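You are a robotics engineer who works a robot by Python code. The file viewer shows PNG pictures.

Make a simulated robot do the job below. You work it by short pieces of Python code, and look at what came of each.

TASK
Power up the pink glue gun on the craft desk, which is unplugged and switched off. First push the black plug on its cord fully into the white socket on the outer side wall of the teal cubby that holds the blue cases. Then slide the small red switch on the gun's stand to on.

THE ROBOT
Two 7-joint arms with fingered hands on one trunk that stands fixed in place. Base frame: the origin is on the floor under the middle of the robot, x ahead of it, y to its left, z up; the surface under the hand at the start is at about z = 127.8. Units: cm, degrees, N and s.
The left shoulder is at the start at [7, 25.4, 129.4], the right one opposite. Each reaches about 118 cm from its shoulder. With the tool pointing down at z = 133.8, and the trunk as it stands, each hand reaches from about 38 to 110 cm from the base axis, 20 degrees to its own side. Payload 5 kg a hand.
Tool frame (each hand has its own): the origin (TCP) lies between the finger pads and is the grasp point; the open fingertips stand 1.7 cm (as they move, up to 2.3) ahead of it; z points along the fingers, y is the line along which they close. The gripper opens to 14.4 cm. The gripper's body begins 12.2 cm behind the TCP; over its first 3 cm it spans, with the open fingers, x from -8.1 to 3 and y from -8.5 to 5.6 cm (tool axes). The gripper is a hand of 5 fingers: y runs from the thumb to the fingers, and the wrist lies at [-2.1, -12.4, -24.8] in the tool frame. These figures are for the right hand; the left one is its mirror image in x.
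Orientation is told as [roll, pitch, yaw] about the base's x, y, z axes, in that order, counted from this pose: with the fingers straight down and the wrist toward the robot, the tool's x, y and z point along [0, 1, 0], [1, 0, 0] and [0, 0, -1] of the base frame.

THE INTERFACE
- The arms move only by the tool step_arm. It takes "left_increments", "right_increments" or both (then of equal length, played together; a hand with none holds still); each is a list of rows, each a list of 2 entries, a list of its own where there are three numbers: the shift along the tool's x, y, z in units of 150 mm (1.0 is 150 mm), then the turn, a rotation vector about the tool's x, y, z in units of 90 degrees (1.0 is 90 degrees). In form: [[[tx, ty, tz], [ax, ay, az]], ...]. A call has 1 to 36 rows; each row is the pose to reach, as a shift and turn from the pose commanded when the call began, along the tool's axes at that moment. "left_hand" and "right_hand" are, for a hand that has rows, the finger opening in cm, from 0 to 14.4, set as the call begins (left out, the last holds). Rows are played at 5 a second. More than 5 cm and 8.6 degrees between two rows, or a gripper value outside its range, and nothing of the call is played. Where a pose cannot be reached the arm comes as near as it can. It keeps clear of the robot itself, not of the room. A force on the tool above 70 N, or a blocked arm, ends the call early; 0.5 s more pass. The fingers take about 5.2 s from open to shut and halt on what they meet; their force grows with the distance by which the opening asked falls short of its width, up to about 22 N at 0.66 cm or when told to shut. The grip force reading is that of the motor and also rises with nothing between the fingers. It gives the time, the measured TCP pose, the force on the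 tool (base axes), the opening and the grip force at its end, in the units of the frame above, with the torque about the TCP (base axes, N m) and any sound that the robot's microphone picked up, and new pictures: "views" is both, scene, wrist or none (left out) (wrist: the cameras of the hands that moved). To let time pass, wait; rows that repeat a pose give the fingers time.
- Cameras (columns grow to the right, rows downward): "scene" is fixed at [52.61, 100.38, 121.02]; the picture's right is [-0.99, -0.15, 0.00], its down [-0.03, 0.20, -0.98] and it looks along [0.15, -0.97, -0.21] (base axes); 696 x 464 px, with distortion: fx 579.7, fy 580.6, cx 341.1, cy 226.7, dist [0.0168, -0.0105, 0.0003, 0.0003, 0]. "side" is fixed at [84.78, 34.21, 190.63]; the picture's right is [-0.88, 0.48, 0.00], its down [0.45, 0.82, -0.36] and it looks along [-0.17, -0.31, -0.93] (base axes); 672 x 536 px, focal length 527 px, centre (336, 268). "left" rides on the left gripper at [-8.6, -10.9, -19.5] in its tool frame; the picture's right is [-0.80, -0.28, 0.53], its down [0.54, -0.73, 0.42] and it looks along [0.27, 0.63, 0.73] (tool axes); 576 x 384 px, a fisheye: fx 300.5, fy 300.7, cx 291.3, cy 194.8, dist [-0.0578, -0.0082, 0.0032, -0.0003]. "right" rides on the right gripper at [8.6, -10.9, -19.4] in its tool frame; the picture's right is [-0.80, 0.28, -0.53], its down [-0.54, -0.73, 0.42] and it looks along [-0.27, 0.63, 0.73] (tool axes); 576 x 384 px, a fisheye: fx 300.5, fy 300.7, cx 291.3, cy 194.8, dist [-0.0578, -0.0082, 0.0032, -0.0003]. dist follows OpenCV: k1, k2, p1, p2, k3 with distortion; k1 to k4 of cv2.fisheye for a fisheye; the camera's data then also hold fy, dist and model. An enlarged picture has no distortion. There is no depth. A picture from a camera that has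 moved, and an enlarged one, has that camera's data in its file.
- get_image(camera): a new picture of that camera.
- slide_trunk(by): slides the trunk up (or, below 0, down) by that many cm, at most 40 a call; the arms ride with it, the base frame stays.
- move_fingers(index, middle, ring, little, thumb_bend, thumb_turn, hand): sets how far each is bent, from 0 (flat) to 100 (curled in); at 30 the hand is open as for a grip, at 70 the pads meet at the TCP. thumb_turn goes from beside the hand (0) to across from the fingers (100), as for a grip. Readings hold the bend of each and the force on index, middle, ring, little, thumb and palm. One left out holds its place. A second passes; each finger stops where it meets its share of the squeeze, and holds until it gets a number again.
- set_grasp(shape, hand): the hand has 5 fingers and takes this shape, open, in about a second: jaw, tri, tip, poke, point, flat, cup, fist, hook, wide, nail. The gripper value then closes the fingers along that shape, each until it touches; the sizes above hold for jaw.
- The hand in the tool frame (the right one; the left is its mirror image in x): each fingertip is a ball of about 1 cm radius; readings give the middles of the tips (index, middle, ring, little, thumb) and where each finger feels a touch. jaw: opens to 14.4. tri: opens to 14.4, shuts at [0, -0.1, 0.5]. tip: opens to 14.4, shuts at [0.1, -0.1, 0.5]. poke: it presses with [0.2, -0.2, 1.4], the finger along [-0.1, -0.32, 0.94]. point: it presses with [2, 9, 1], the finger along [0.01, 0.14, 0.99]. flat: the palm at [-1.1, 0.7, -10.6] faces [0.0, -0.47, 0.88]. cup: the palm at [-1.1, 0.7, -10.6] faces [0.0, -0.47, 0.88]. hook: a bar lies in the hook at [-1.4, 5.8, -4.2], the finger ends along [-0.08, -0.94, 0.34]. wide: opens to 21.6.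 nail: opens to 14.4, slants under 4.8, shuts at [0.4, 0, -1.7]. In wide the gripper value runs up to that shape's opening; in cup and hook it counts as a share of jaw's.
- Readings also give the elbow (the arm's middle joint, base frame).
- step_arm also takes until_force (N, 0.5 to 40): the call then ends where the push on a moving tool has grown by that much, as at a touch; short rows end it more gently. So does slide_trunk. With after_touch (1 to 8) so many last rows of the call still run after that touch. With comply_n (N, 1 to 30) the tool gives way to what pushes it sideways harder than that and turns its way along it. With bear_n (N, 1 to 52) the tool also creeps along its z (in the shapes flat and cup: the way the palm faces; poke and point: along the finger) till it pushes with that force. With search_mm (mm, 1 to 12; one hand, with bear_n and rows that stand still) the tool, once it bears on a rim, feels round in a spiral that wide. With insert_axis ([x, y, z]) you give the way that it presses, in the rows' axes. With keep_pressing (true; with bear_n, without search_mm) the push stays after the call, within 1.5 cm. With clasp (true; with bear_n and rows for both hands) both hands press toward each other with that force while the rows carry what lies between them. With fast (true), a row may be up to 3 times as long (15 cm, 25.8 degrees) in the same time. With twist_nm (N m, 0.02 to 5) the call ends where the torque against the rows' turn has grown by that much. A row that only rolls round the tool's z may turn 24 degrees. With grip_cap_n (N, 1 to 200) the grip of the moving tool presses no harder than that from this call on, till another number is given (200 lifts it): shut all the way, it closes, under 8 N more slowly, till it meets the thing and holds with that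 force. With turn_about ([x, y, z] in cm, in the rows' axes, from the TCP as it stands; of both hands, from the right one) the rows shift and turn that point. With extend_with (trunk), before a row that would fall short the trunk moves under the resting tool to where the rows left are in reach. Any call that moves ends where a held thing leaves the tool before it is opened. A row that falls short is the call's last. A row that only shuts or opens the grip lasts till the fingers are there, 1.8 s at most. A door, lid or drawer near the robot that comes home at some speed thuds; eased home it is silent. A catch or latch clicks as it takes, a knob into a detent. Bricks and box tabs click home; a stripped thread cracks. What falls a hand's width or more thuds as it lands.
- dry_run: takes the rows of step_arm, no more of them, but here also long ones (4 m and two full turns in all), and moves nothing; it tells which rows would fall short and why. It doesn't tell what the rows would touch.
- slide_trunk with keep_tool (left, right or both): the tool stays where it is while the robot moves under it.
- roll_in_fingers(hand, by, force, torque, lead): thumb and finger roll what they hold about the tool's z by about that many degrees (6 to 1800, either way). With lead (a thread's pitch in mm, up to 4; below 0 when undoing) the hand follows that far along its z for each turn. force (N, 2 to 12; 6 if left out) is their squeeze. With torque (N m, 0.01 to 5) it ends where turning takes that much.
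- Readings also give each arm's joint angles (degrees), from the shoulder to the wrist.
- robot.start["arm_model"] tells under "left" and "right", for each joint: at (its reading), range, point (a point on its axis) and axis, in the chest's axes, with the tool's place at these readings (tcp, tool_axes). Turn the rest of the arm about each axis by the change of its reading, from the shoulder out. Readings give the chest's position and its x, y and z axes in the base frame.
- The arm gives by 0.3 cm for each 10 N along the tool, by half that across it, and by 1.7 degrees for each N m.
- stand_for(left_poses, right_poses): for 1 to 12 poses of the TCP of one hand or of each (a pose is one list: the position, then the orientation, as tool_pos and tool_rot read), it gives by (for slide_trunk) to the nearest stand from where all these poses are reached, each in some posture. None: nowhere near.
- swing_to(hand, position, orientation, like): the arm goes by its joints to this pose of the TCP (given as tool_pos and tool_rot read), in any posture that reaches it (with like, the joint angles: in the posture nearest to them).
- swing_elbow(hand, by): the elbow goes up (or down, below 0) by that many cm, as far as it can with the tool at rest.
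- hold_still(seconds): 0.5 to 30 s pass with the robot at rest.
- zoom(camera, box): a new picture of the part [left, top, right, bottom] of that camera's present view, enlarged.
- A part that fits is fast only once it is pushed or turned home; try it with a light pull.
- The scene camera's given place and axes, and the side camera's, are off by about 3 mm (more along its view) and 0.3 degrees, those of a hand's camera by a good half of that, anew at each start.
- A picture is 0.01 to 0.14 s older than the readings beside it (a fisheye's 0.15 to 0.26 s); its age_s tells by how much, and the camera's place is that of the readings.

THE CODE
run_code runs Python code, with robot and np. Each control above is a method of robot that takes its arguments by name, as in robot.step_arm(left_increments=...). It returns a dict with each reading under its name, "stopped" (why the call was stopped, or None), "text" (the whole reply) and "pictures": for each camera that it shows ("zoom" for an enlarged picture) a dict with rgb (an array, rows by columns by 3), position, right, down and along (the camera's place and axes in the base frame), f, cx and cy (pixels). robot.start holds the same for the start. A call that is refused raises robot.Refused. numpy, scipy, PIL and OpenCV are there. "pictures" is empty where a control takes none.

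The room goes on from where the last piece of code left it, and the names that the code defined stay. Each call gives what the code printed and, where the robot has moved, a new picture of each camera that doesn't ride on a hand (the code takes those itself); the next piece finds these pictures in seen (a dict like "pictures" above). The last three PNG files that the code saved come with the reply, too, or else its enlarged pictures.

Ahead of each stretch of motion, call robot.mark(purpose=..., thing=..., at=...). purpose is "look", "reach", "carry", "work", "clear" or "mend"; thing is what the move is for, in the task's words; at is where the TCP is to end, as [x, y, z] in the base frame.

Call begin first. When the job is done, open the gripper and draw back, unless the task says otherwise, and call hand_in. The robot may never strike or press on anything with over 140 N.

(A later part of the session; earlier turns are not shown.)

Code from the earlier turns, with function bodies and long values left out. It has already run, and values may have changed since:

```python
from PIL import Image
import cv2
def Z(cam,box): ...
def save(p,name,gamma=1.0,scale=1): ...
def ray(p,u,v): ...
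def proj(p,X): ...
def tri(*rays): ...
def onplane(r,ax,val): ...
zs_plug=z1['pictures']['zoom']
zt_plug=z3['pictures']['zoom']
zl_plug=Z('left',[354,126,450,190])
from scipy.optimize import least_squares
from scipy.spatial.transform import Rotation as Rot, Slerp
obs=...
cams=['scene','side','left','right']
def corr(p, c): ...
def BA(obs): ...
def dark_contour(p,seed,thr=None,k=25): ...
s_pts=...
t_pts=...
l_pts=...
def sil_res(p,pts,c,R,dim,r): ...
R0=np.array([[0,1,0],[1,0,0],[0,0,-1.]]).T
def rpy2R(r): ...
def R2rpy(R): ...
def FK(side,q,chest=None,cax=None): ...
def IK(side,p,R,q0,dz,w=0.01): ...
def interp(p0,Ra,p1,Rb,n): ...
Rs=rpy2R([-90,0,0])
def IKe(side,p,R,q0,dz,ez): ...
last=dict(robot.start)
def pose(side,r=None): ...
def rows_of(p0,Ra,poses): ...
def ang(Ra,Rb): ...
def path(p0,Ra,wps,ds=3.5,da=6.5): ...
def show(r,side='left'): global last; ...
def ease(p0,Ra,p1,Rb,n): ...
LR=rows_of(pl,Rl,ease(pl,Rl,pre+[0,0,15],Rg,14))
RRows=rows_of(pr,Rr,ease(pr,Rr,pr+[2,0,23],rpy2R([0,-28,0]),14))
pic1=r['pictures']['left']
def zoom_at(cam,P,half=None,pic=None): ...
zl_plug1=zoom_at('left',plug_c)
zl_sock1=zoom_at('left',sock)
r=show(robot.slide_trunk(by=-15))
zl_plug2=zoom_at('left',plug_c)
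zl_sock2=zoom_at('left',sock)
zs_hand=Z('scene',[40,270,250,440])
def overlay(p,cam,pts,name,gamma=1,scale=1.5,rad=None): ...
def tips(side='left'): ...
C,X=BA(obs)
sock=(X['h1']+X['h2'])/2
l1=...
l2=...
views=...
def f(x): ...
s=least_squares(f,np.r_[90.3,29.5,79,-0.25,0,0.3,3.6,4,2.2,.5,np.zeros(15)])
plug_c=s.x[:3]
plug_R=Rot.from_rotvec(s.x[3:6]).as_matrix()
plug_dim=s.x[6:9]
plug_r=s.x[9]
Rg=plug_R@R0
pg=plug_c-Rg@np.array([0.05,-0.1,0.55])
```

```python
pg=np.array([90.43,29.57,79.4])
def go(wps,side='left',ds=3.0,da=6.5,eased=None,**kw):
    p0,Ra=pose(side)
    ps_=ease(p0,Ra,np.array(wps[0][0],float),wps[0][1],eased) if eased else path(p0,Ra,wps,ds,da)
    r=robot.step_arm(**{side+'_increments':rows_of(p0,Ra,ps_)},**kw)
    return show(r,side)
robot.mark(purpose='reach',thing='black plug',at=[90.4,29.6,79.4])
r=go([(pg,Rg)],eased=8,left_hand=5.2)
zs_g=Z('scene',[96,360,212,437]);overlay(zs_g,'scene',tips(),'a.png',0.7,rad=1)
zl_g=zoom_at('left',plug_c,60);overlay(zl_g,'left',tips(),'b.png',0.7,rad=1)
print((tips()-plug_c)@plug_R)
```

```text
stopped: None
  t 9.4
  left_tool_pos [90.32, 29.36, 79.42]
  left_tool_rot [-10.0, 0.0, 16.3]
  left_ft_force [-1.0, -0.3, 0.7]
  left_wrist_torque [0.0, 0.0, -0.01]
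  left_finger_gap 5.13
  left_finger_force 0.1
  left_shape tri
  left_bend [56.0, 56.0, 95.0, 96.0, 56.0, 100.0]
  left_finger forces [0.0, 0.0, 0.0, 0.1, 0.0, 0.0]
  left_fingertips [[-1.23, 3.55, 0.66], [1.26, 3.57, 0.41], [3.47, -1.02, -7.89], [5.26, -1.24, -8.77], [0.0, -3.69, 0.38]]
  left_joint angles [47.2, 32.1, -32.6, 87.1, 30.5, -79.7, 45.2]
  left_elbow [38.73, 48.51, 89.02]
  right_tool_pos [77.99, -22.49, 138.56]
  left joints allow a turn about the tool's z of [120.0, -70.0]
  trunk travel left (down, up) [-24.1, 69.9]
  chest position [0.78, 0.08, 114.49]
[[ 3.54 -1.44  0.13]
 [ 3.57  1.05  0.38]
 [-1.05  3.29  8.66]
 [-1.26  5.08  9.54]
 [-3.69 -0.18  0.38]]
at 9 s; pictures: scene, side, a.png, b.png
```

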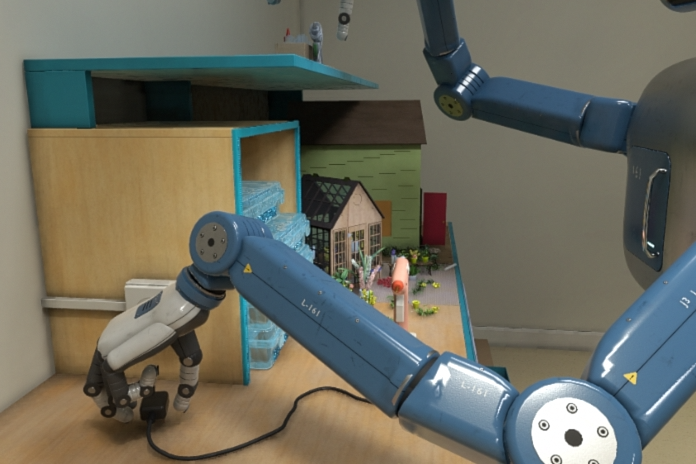

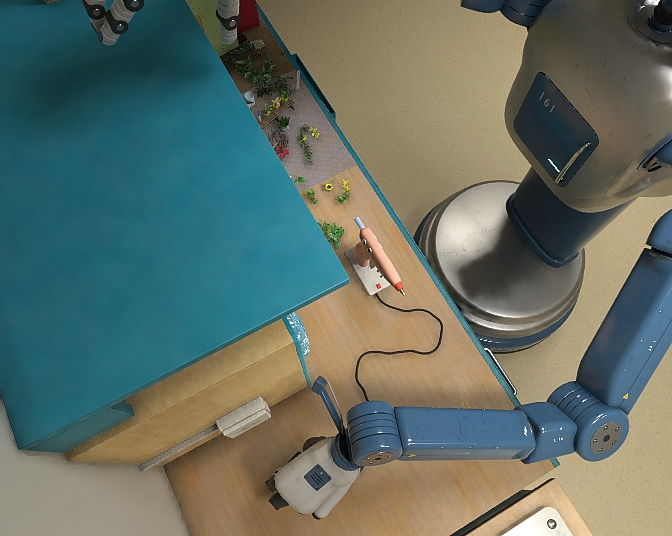

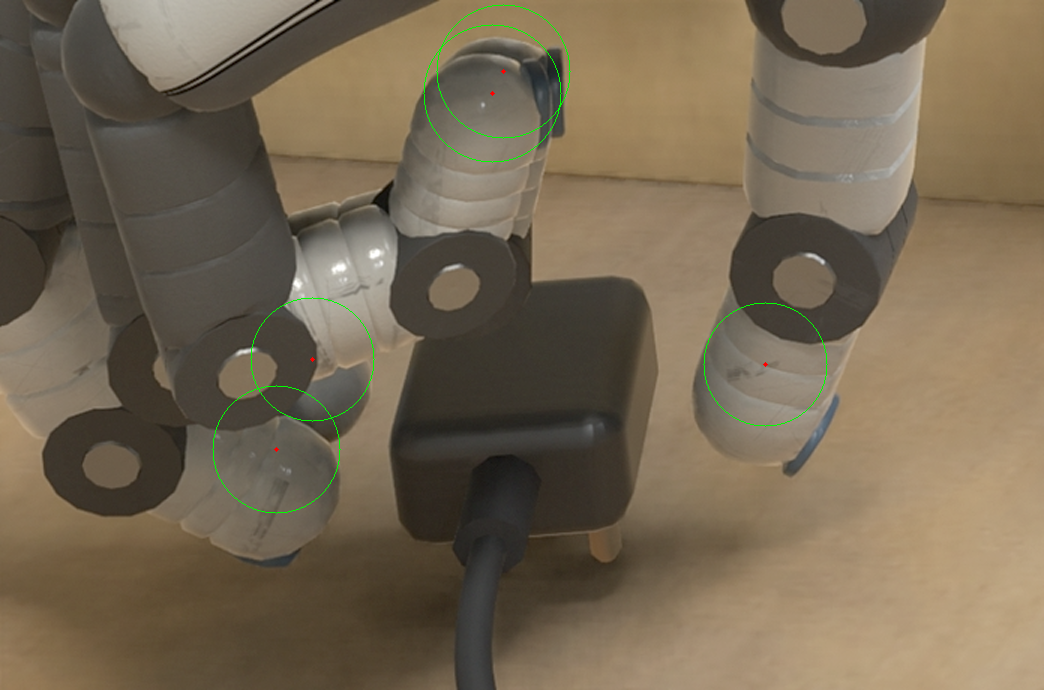

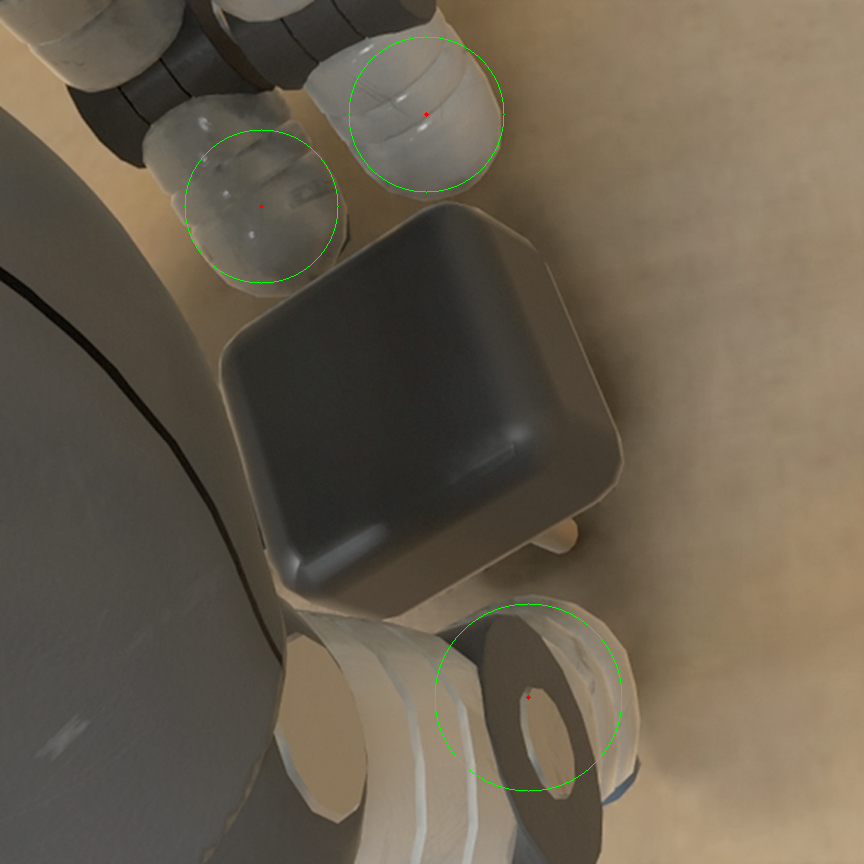

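```python
l3=np.array([[452,202],[425,210],[330,270],[238,330],[220,365],[228,410],[262,530],[278,590],[300,607],[385,618],[480,572],[605,500],[623,462],[590,365],[540,252],[490,217]])/1.5-1/6
def fit_plug(views,c0,R0_,wr=0.0):
    def f(x):
        R=R0_@Rot.from_rotvec(x[3:6]).as_matrix()
        return np.concatenate([sil_res(p,pts,x[:3],R,plug_dim,plug_r) for p,pts in views]+[x[3:6]*wr])
    s=least_squares(f,np.r_[c0,0,0,0]);return s.x[:3],R0_@Rot.from_rotvec(s.x[3:6]).as_matrix(),np.std(s.fun)
p,R=pose('left')
for cc in (np.zeros(6),C['left']):
    c_,R_,e=fit_plug([(corr(zl_g,cc),l3)],plug_c,plug_R,5)
    print(c_,'tool frame',R.T@(c_-p),e)
```

```text
[90.37 29.53 78.87] tool frame [0.25 0.09 0.51] 0.02756636171163341
[90.22 29.45 78.88] tool frame [ 0.21 -0.07  0.51] 0.027452735307278334
at 9 s; pictures: none, as the robot has not moved
```

```python
row=[[0.2/15,0.03/15,0.0],[0,0,0]]
r=show(robot.step_arm(left_increments=[row]*6,left_hand=0))
zs_g=Z('scene',[96,360,212,437]);save(zs_g,'a.png',0.7,1.5)
zl_g2=zoom_at('left',plug_c,60);save(zl_g2,'b.png',0.7,1.5)
```

```text
stopped: None
  t 11.1
  left_tool_pos [90.3, 29.55, 79.26]
  left_tool_rot [-10.0, 0.0, 16.3]
  left_ft_force [1.3, -0.2, -0.6]
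  left_mean force [0.14, 0.23, 0.43]
  left_wrist_torque [0.0, 0.02, -0.03]
  left_finger_gap 2.9
  left_finger_force 21.7
  left_shape tri
  left_bend [63.0, 63.0, 99.0, 100.0, 61.0, 100.0]
  left_finger forces [11.5, 8.7, 0.0, 0.0, 20.1, 0.0]
  left_fingertips [[-1.3, 2.27, 0.59], [1.28, 2.32, 0.45], [3.53, -0.91, -8.72], [5.11, -0.96, -9.5], [-0.02, -2.8, 0.42]]
  left_touch [[-1.13, 1.42, 0.57], [1.31, 1.6, 0.48], None, None, [0.01, -2.08, 0.46]]
  left_joint angles [47.1, 32.2, -32.5, 87.1, 30.5, -79.5, 45.1]
  left_elbow [38.64, 48.74, 88.8]
  right_tool_pos [77.99, -22.49, 138.56]
  left joints allow a turn about the tool's z of [120.0, -70.0]
  trunk travel left (down, up) [-24.1, 69.9]
  chest position [0.78, 0.08, 114.49]
at 11 s; pictures: scene, side, a.png, b.png
```

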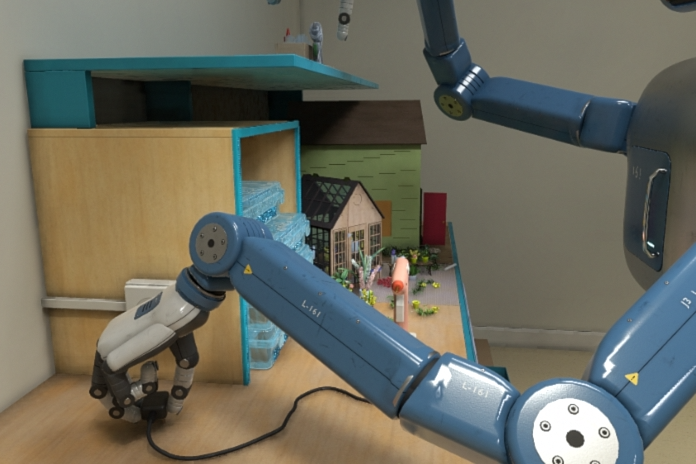

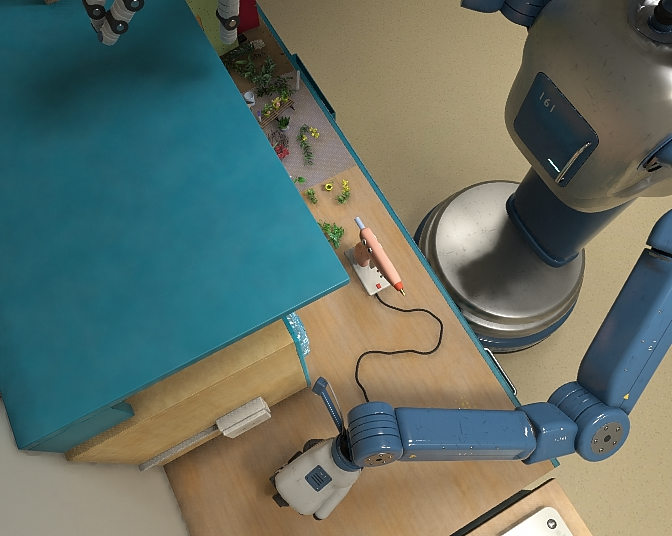

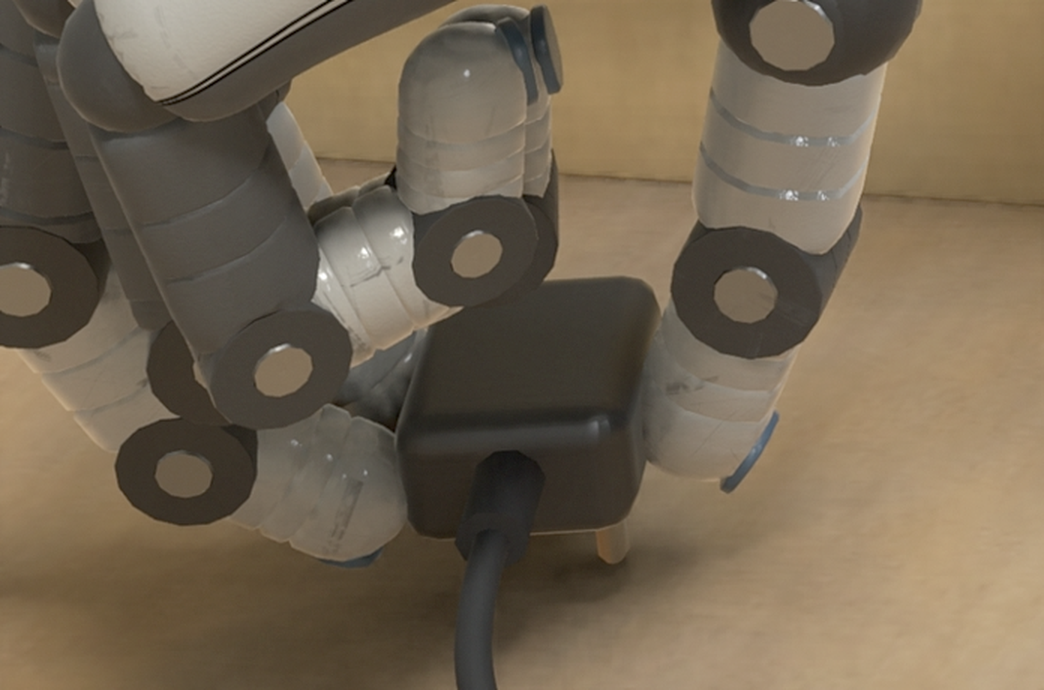

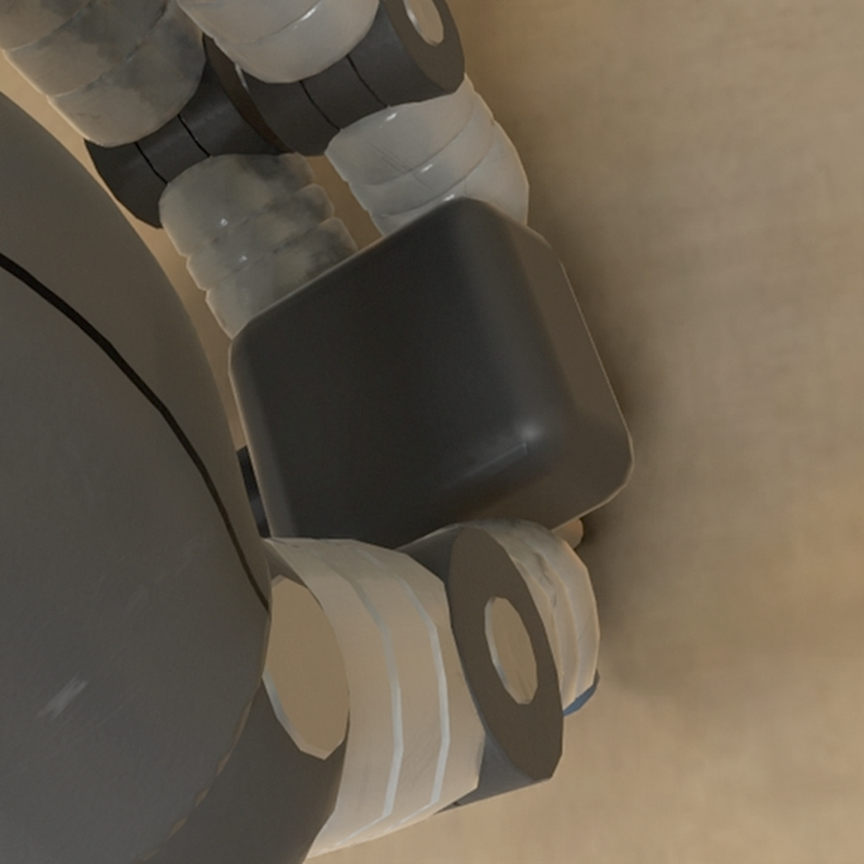

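```python
p0,Ra=pose('left');pfront=np.array([95.4,25.3,88.75])
def bez(P,t):
    P=[np.array(a,float) for a in P]
    while len(P)>1:P=[(1-t)*a+t*b for a,b in zip(P[:-1],P[1:])]
    return P[0]
sl=Slerp([0,1],Rot.from_matrix([Ra,Rs]));N=20
ts=np.linspace(0,1,N+1)[1:]
carry=[(bez([p0,p0+[0,0.8,8],pfront+[0,4,0.5],pfront],t),sl(np.clip((t-0.1)/0.85,0,1)).as_matrix()) for t in ts]
q=np.array(last['left_joint angles'])
for i,(pp,RR) in enumerate(carry):
    q,e,pts=IK('left',pp,RR,q,-15)
    if i%3==1:print(i,pp,q.round(0),pts[3].round(0),pts[5].round(0))
robot.mark(purpose='carry',thing='black plug',at=[95.4,25.3,88.8])
r=show(robot.step_arm(left_increments=rows_of(p0,Ra,carry[:14])))
if r['stopped'] is None and r['left_elbow'][2]>88:
    p0,Ra=pose('left');r=show(robot.step_arm(left_increments=rows_of(p0,Ra,carry[14:])))
```

```text
1 [90.44 29.73 81.48] [ 49.  32. -32.  86.  31. -81.  44.] [40. 49. 90.] [ 77.  32. 106.]
4 [91.1  29.79 84.19] [ 47.  33. -25.  84.  43. -75.  41.] [38. 49. 89.] [ 77.  39. 106.]
7 [92.1  29.55 86.2 ] [ 45.  32. -17.  80.  55. -70.  36.] [38. 49. 88.] [ 78.  44. 105.]
10 [93.23 29.01 87.59] [ 44.  29. -11.  73.  67. -66.  29.] [38. 47. 87.] [ 79.  48. 102.]
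13 [94.3  28.13 88.43] [ 43.  25.  -5.  65.  78. -65.  21.] [39. 45. 86.] [80. 51. 97.]
16 [95.09 26.9  88.8 ] [ 44.  20.   1.  56.  89. -66.  12.] [40. 41. 85.] [82. 51. 91.]
19 [95.4  25.3  88.75] [ 45.  16.   5.  50.  95. -68.   7.] [41. 39. 85.] [83. 50. 87.]
stopped: None
  t 14.3
  left_tool_pos [94.38, 28.39, 88.35]
  left_tool_rot [-66.9, 2.7, 4.4]
  left_ft_force [0.1, 0.2, -0.4]
  left_wrist_torque [0.0, 0.02, -0.02]
  left_finger_gap 2.81
  left_finger_force 21.5
  left_shape tri
  left_bend [63.0, 63.0, 100.0, 100.0, 61.0, 100.0]
  left_finger forces [11.7, 8.9, 0.0, 0.1, 20.6, 0.1]
  left_fingertips [[-1.21, 2.3, 0.66], [1.26, 2.26, 0.51], [3.65, -0.56, -9.25], [5.27, -0.73, -9.97], [-0.02, -2.8, 0.42]]
  left_touch [[-1.17, 1.5, 0.65], [1.35, 1.61, 0.48], None, None, [-0.06, -1.9, 0.38]]
  left_joint angles [43.3, 25.7, -5.4, 66.2, 79.5, -64.9, 21.5]
  left_elbow [38.73, 45.53, 85.94]
  right_tool_pos [78.03, -22.44, 138.55]
  left joints allow a turn about the tool's z of [60.0, -100.0]
  trunk travel left (down, up) [-24.1, 69.9]
  chest position [0.69, 0.11, 114.23]
at 14 s; pictures: scene, side
```

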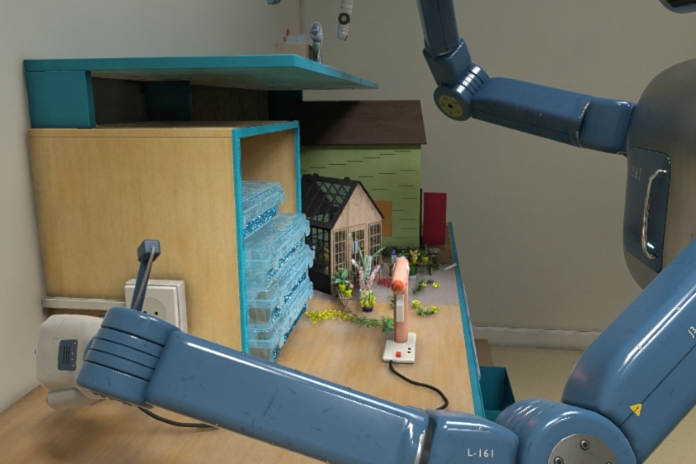

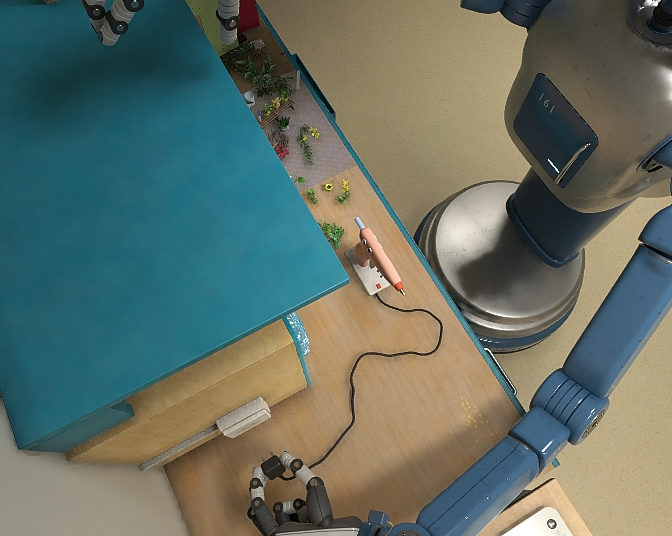

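```python
p,R=pose('left');pc=p+R@np.array([0,-0.2,0.5])
zl_h=zoom_at('left',pc+R[:,2]*0.8,55);save(zl_h,'a.png',0.7,1.5)
zt_h=zoom_at('side',pc+R[:,2],36);save(zt_h,'b.png',0.7,1.5)
zl_sock3=zoom_at('left',sock);save(zl_sock3,'c.png',1,1.5)
pose_h=(p,R)
```

```text
at 14 s; pictures: a.png, b.png, c.png
```

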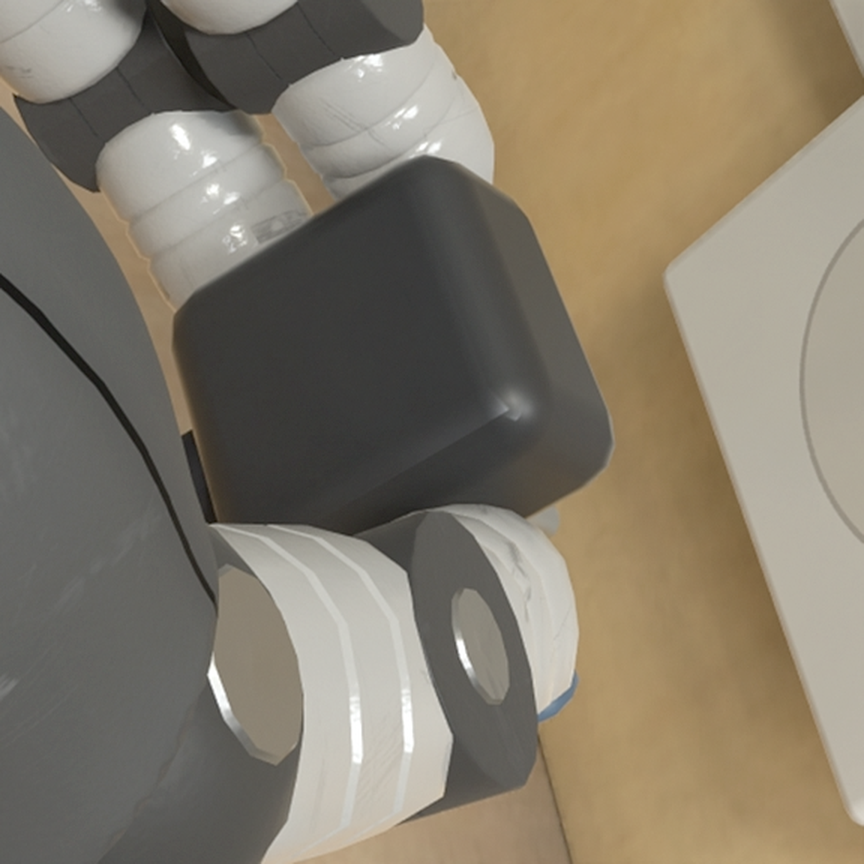

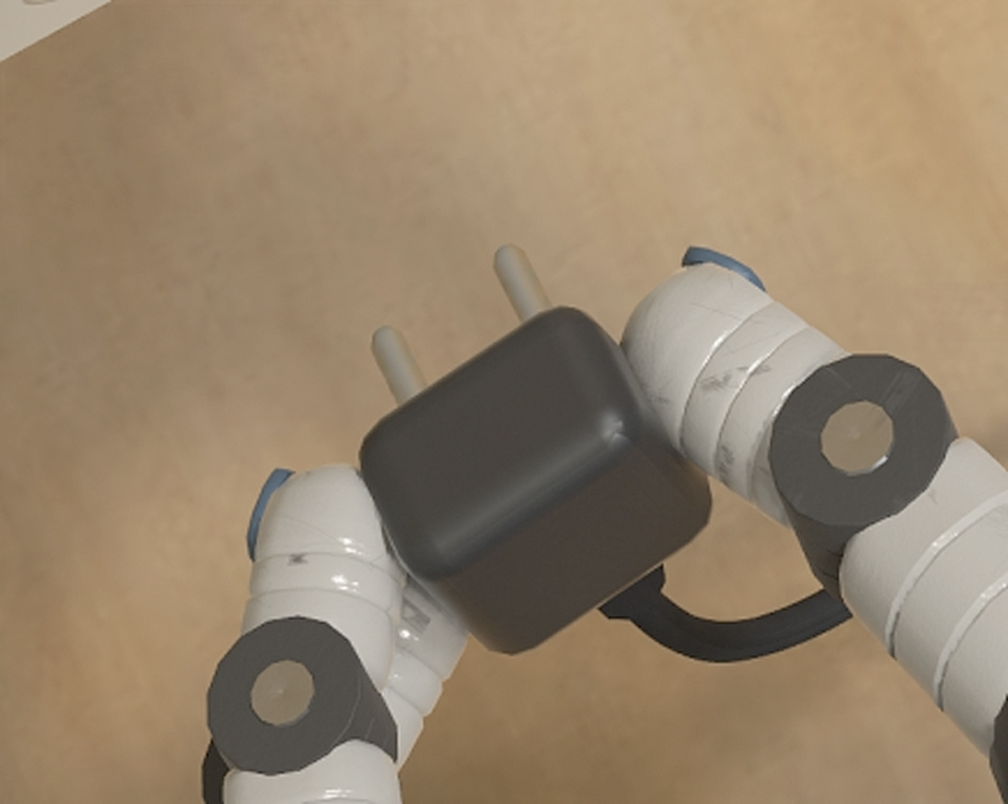

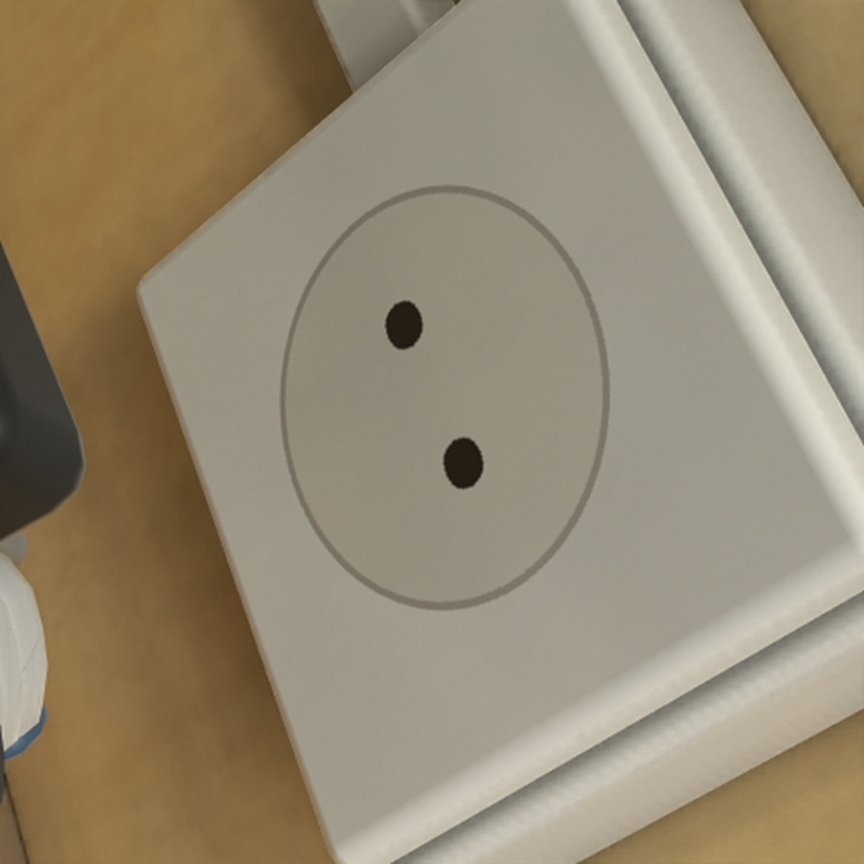

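```python
def px(a,s=1.5): return (np.array(a,float)+.5)/s-.5
obs['h1'].append(('left',zl_sock3,*px([404,324.5])));obs['h2'].append(('left',zl_sock3,*px([463,462.5])))
def BA2(obs):
    names=list(obs)
    keys=sorted({tuple(np.round(p['position'],1)) for n in names for c,p,u,v in obs[n] if c=='left'})
    X0=np.concatenate([tri(*[ray(p,u,v) for c,p,u,v in obs[n]])[0] for n in names]);nk=len(keys);o=24+6*nk
    def res(x):
        Cc={c:x[6*i:6*i+6] for i,c in enumerate(cams)};V=x[24:o].reshape(-1,6);Xx=x[o:].reshape(-1,3);r=list((V/[.07,.07,.07,.12,.12,.12]).ravel())
        for c in cams:
            r+=list(Cc[c]/(np.array([.25,.25,.4,.25,.25,.25])*(1 if c in('scene','side') else .65)))
        for n,P in zip(names,Xx):
            for c,p,u,v in obs[n]:
                cc=Cc[c]+(V[keys.index(tuple(np.round(p['position'],1)))] if c=='left' else 0)
                r+=list((proj(corr(p,cc),P)[0]-[u,v])/1.2)
        return np.array(r)
    s=least_squares(res,np.r_[np.zeros(o),X0])
    Cc={c:s.x[6*i:6*i+6] for i,c in enumerate(cams)};Xx=dict(zip(names,s.x[o:].reshape(-1,3)))
    print('cost',s.cost,Cc);print(Xx)
    return Cc,Xx,dict(zip(keys,s.x[24:o].reshape(-1,6)))
C,X,V=BA2(obs);sock=(X['h1']+X['h2'])/2
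cl=C['left']+V[tuple(np.round(zl_sock3['position'],1))]
lh=px([[425,155],[400,162],[330,205],[260,250],[195,292],[173,325],[178,370],[205,475],[455,163],[500,190],[525,215],[570,318],[610,420],[612,452],[597,477],[545,508]])
th=px([[560,306],[585,312],[615,345],[708,490],[709,520],[690,545],[620,592],[545,641],[512,654],[485,645],[362,470],[361,445],[380,418],[450,372],[520,326]])
pins_t=px([[386.5,341],[509,259.5]])
def fit_plug2(views,pinv,c0,Ri):
    def f(x):
        R=Ri@Rot.from_rotvec(x[3:6]).as_matrix()
        r=[sil_res(p,pts,x[:3]+x[6+3*i:9+3*i],R,plug_dim,plug_r) for i,(p,pts) in enumerate(views)]+[x[6:]*0.5]
        for i,pp in pinv:
            for sx,(u,v) in zip((.95,-.95),pp):
                o,d=ray(views[i][0],u,v);r.append(2*np.cross(x[:3]+x[6+3*i:9+3*i]+R@[sx,0,-2.92]-o,d))
        return np.concatenate(r)
    s=least_squares(f,np.r_[c0,np.zeros(3+3*len(views))]);print('fit sd',np.std(s.fun),s.x[6:])
    return s.x[:3],Ri@Rot.from_rotvec(s.x[3:6]).as_matrix()
p,R=pose_h
c_,R_=fit_plug2([(corr(zl_h,cl),lh),(corr(zt_h,C['side']),th)],[(1,pins_t)],pc,R@R0.T)
c_t=R.T@(c_-p);R_t=R.T@R_
print('plug in tool',c_t,Rot.from_matrix(R_t@R0).as_rotvec(degrees=True))
print('hole axis',X['h1']-X['h2'])
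Rplug_goal=Rot.from_euler('x',-90,degrees=True).as_matrix()
Rins=Rplug_goal@R_t.T;pins_=sock+[0,1.22,0]-Rins@c_t
print('TCP seated',pins_,R2rpy(Rins))
```

```text
cost 7.45332510411963 {'scene': array([-0.  ,  0.09,  0.4 , -0.07, -0.12,  0.35]), 'side': array([ 0.01,  0.08, -0.28,  0.22,  0.1 ,  0.08]), 'left': array([-0.09, -0.03, -0.2 , -0.05, -0.  ,  0.05]), 'right': array([-0.04, -0.03, -0.11,  0.01, -0.06,  0.04])}
{'h1': array([96.05, 19.63, 89.04]), 'h2': array([94.15, 19.64, 89.03]), 'sleeve': array([89.37, 32.8 , 78.7 ]), 'pin': array([89.6 , 28.77, 76.09]), 'sw': array([57.23,  4.41, 77.92]), 'ledr': array([55.45,  1.16, 77.36]), 'ledg': array([55.44,  2.66, 77.35]), 'noz': array([57.24, 12.48, 91.78])}
fit sd 0.015095803342861477 [-0.01 -0.04  0.02  0.01  0.04 -0.02]
plug in tool [ 0.11 -0.04  0.31] [ 0.28 -0.46  0.7 ]
hole axis [ 1.9  -0.    0.01]
TCP seated [95.14 21.16 89.15] [-89.54   0.7    0.29]
at 14 s; pictures: none, as the robot has not moved
```

```python
robot.mark(purpose='carry',thing='black plug',at=[95.1,23.8,89.1])
r=go([(pins_+[0,2.65,0],Rins)],eased=8)
p,R=pose('left');pose_h=(p,R);pc=p+R@c_t
zl_h=zoom_at('left',pc+R[:,2]*1.8,55);save(zl_h,'a.png',0.7,1.5)
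zt_h=zoom_at('side',pc+R[:,2]*2,36);save(zt_h,'b.png',0.7,1.5)
```

```text
stopped: None
  t 16.3
  left_tool_pos [95.17, 23.6, 89.3]
  left_tool_rot [-89.2, 0.6, 0.7]
  left_ft_force [0.4, -0.8, -0.4]
  left_wrist_torque [-0.03, 0.0, -0.01]
  left_finger_gap 2.81
  left_finger_force 22.0
  left_shape tri
  left_bend [63.0, 63.0, 100.0, 100.0, 61.0, 100.0]
  left_finger forces [11.7, 9.1, 0.0, 0.0, 20.8, 0.0]
  left_fingertips [[-1.21, 2.3, 0.66], [1.26, 2.26, 0.51], [3.65, -0.56, -9.25], [5.27, -0.73, -9.97], [-0.02, -2.8, 0.42]]
  left_touch [[-1.16, 1.53, 0.61], [1.33, 1.65, 0.47], None, None, [0.03, -2.03, 0.31]]
  left_joint angles [42.6, 16.5, 3.3, 56.4, 94.1, -65.0, 11.7]
  left_elbow [39.79, 38.74, 83.69]
  right_tool_pos [77.98, -22.49, 138.56]
  left joints allow a turn about the tool's z of [40.0, -90.0]
  trunk travel left (down, up) [-24.1, 69.9]
  chest position [0.67, 0.07, 114.23]
at 16 s; pictures: scene, side, a.png, b.png
```

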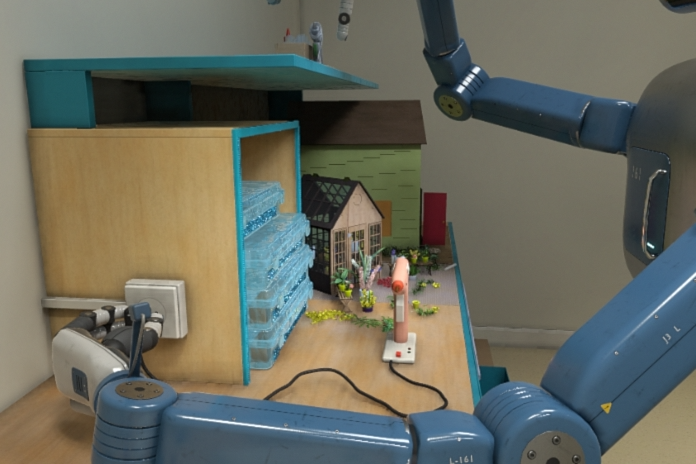

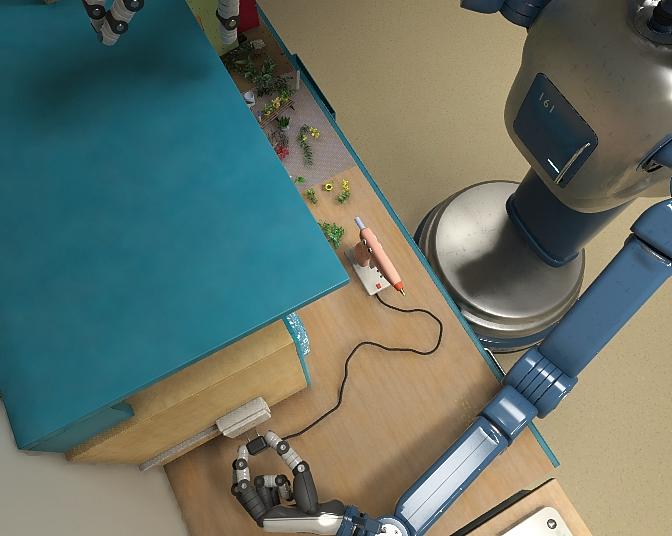

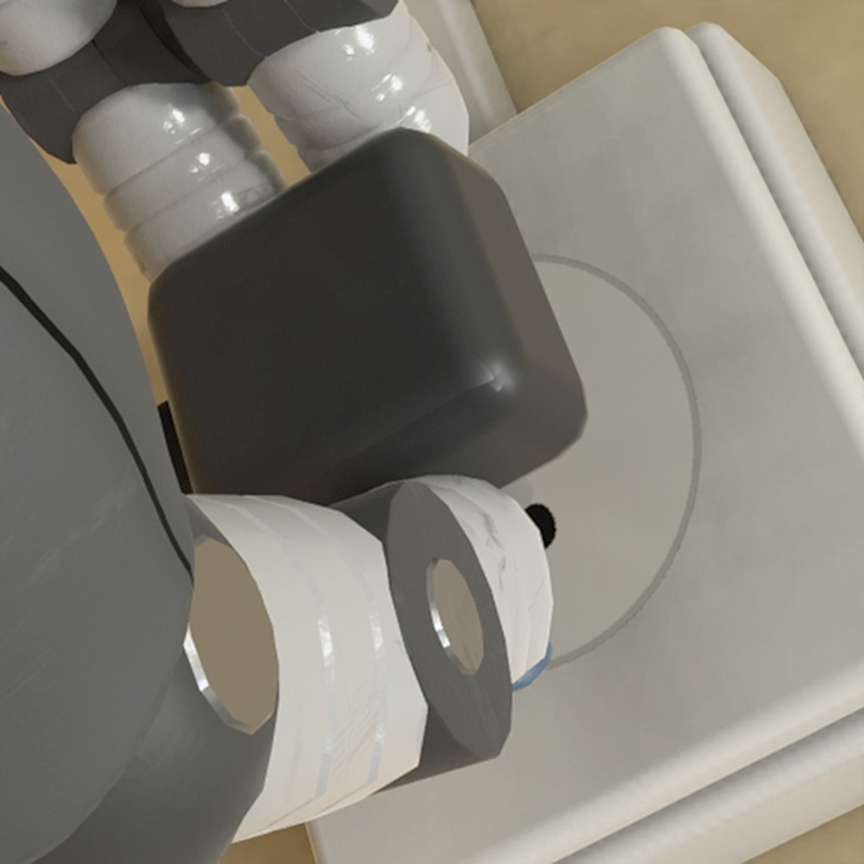

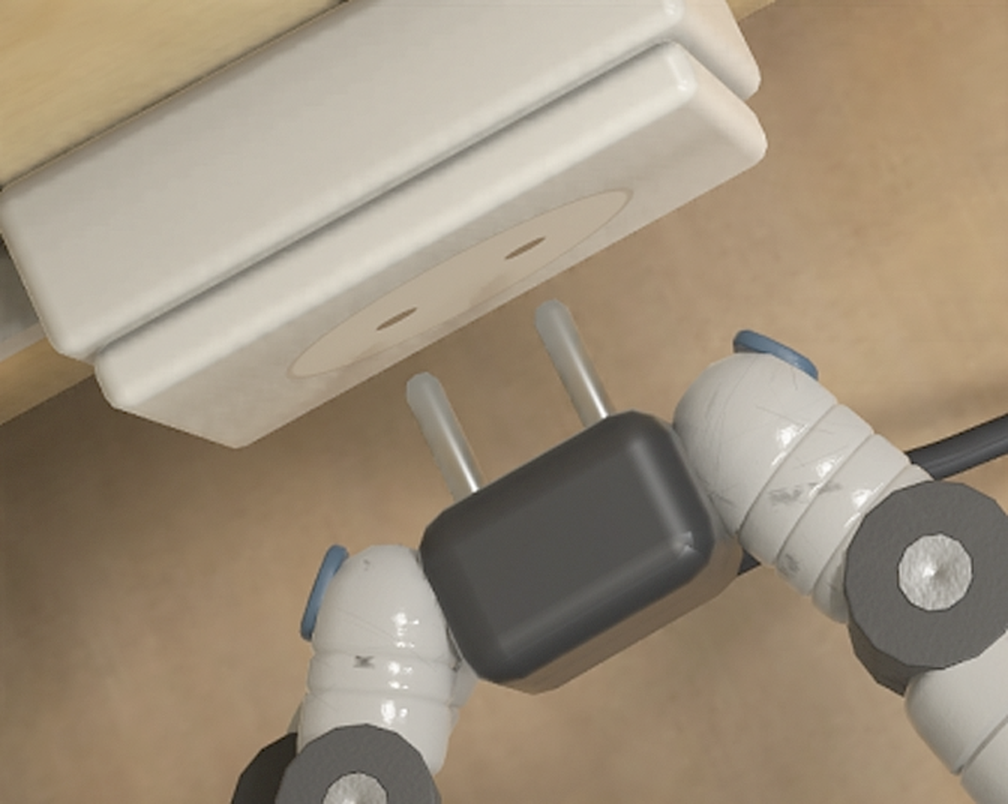

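```python
obs['h2'].append(('left',zl_h,*px([537.5,525.5])));obs['h1'].append(('side',zt_h,*px([396.5,318.5])));obs['h2'].append(('side',zt_h,*px([525,248])))
C,X,V=BA2(obs);sock=(X['h1']+X['h2'])/2
cl=C['left']+V[tuple(np.round(zl_h['position'],1))]
lh=px([[400,127],[375,135],[305,177],[235,222],[170,264],[148,298],[153,342],[182,450],[430,135],[473,161],[499,186],[544,290],[585,392],[586,424],[571,448],[520,478]])
th=px([[632,410],[660,420],[744,553],[735,580],[700,608],[620,652],[560,686],[535,693],[485,680],[419,555],[428,525],[455,502],[540,455],[590,427]])
pins_t=px([[423.5,389],[552.5,315.5]])
c_,R_=fit_plug2([(corr(zl_h,cl),lh),(corr(zt_h,C['side']),th)],[(1,pins_t)],pc,R@R0.T)
print('plug in tool',R.T@(c_-p),'rot err',Rot.from_matrix(R_@Rplug_goal.T).as_rotvec(degrees=True))
print('centre - socket',c_-sock,'tips',c_+R_@[.95,0,-3.12]-X['h1'],c_+R_@[-.95,0,-3.12]-X['h2'])
```

```text
cost 8.983896363136685 {'scene': array([ 0.  ,  0.07,  0.42, -0.03, -0.11,  0.38]), 'side': array([ 0.02,  0.08, -0.31,  0.22,  0.11,  0.05]), 'left': array([-0.13, -0.04, -0.27, -0.05, -0.01,  0.05]), 'right': array([-0.04, -0.04, -0.15,  0.01, -0.08,  0.05])}
{'h1': array([95.99, 19.67, 89.16]), 'h2': array([94.09, 19.67, 89.15]), 'sleeve': array([89.33, 32.83, 78.82]), 'pin': array([89.56, 28.8 , 76.22]), 'sw': array([57.22,  4.44, 78.03]), 'ledr': array([55.44,  1.19, 77.47]), 'ledg': array([55.43,  2.69, 77.46]), 'noz': array([57.23, 12.5 , 91.87])}
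fit sd 0.016020959932875597 [ 0.02 -0.05  0.03 -0.02  0.05 -0.03]
plug in tool [-0.09 -0.1   0.07] rot err [-0.17  0.02  0.31]
centre - socket [0.03 3.86 0.23] tips [0.05 0.75 0.24] [0.05 0.73 0.25]
at 16 s; pictures: none, as the robot has not moved
```

```python
p,R=pose('left')
robot.mark(purpose='work',thing='black plug into the white socket',at=[95.1,21.0,89.1])
r=go([(p+[-0.04,-0.25,-0.2],R),(p+[-0.04,-2.6,-0.2],R)],ds=0.25,until_force=8)
print(r['text'][:300])
def look_plug():
    a=zoom_at('left',sock+[0,1,0],55);save(a,'a.png',0.7,1.5)
    b=zoom_at('side',sock+[0,1.5,0],36);save(b,'b.png',0.7,1.5)
    return a,b
zl_h,zt_h=look_plug()
```

```text
stopped: stopped in row 12 (left hand): the force on the tool changed by as much as was asked; the commanded pose now lies on the row's line, as far along as the tool got
  t 19.2
  left_tool_pos [95.22, 21.72, 88.91]
  left_tool_rot [-89.0, 0.6, 0.6]
  left_ft_force [-0.8, -1.8, -2.3]
  left_wrist_torque [0.09, 0.02, -0.01]
  left_finger_gap 2.91
  left_finger_force 22.2
  left_shape tri
  left_bend [63.0, 63.0, 100.0, 100.0, 60.0, 100.0]
  left_finger forces [12.2, 9.5, 0.1, 0.0, 21.9, 0.0]
  left_fingertips [[-1.37, 2.32, 0.62], [1.26, 2.26, 0.51], [3.65, -0.56, -9.25], [5.27, -0.73, -9.97], [-0.13, -2.82, 0.44]]
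  left_touch [[-1.36, 1.51, 0.61], [1.28, 1.58, 0.46], None, None, [-0.08, -2.01, 0.37]]
  left_joint angles [42.0, 15.5, 2.8, 57.6, 93.3, -63.9, 12.2]
  left_elbow [39.85, 38.15, 82.95]
  right_tool_pos [77.87, -22.7, 138.61]
  left joints allow a turn about the tool's z of [40.0, -90.0]
  trunk travel left (down, up) [-24.1, 69.9]
  chest position [0.64, -0.05, 114.38]
  stopped in row 12 (left hand) the force on the tool changed by as much as was asked; the commanded pose now lies on the row's line, as far along as the tool got
t: 19.2
left_tool_pos: [95.22, 21.72, 88.91]
left_tool_rot: [-89.0, 0.6, 0.6]
left_ft_force: [-0.8, -1.8, -2.3]
left_wrist_torque: [0.09, 0.02, -0.01]
left_finger_gap: 2.91
left_finger_force: 22.2
left_shape: tri
left_bend: [63.0, 63.0, 100.0, 100.0, 60.0, 100.0]
left_finger forces: [12.2, 9.5, 0.1,
at 19 s; pictures: scene, side, a.png, b.png
```

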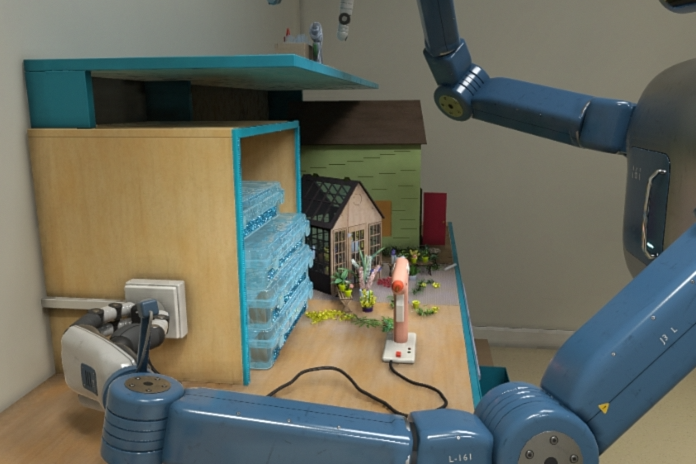

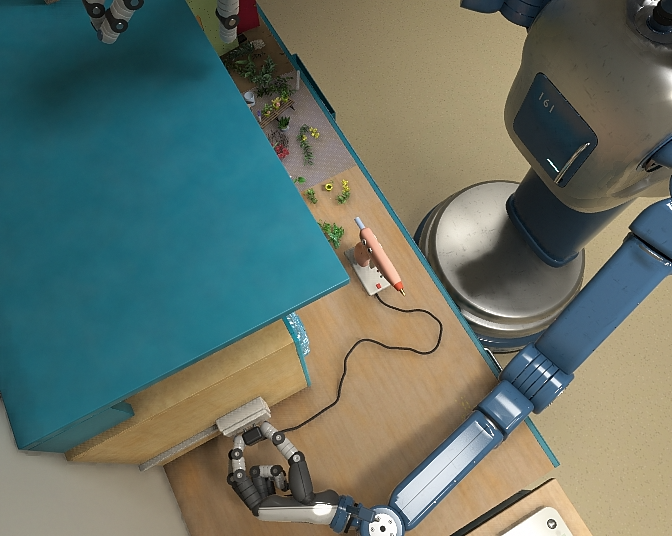

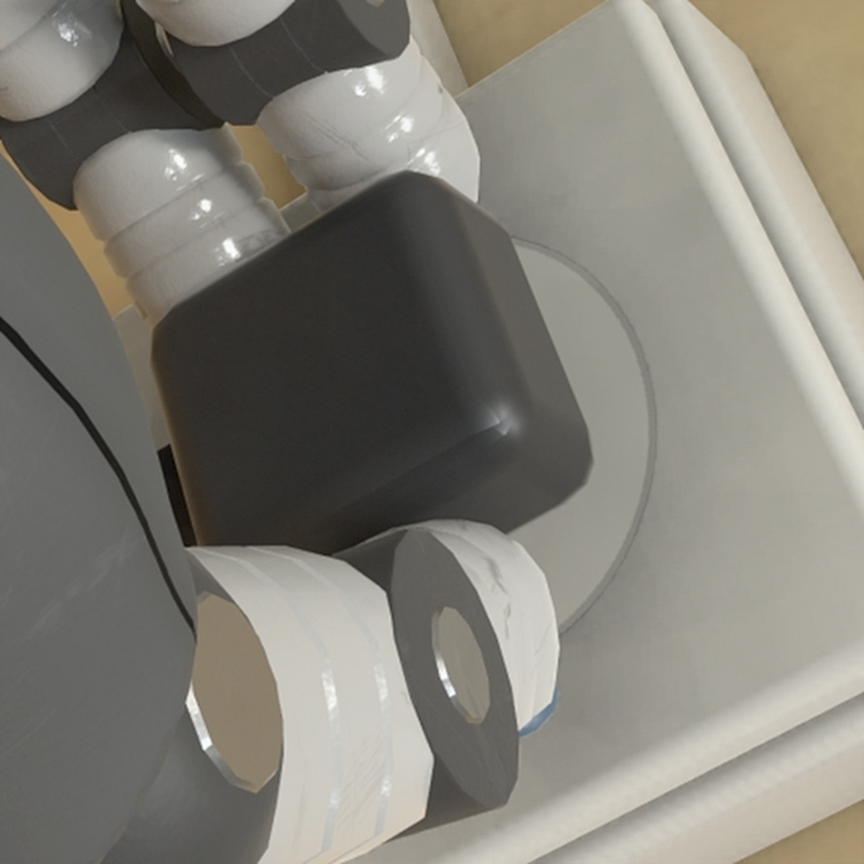

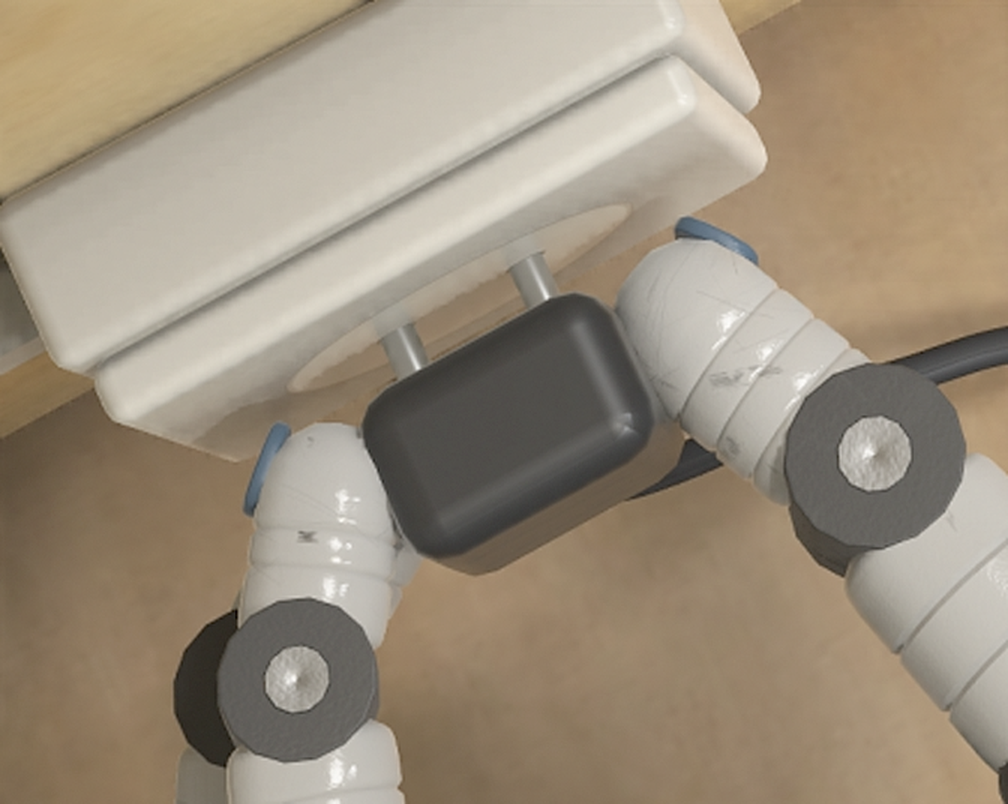

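```python
zero=[[0,0,0],[0,0,0]]
r=show(robot.step_arm(left_increments=[zero]*8,bear_n=26))
zl_h,zt_h=look_plug()
```

```text
stopped: None
  t 21.3
  left_tool_pos [95.39, 21.18, 88.96]
  left_tool_rot [-89.5, 1.0, 0.5]
  left_ft_force [-0.5, 27.2, -2.5]
  left_mean force [-0.99, 18.57, -2.51]
  left_wrist_torque [-0.03, 0.04, -0.29]
  left_finger_gap 3.08
  left_finger_force 21.9
  left_shape tri
  left_bend [63.0, 63.0, 100.0, 100.0, 60.0, 100.0]
  left_finger forces [13.8, 11.7, 0.0, 0.1, 31.9, 0.1]
  left_fingertips [[-1.23, 2.19, 0.46], [1.26, 2.26, 0.51], [3.65, -0.56, -9.25], [5.27, -0.73, -9.97], [0.01, -2.91, 0.38]]
  left_touch [[-1.32, 1.5, 0.45], [1.21, 1.68, 0.53], None, None, [-0.07, -2.28, 0.68]]
  left_joint angles [41.8, 14.9, 2.6, 58.2, 92.7, -63.4, 13.2]
  left_elbow [39.84, 37.25, 82.93]
  right_tool_pos [77.92, -22.45, 138.58]
  left joints allow a turn about the tool's z of [40.0, -90.0]
  trunk travel left (down, up) [-24.1, 69.9]
  chest position [0.75, 0.42, 114.16]
at 21 s; pictures: scene, side, a.png, b.png
```

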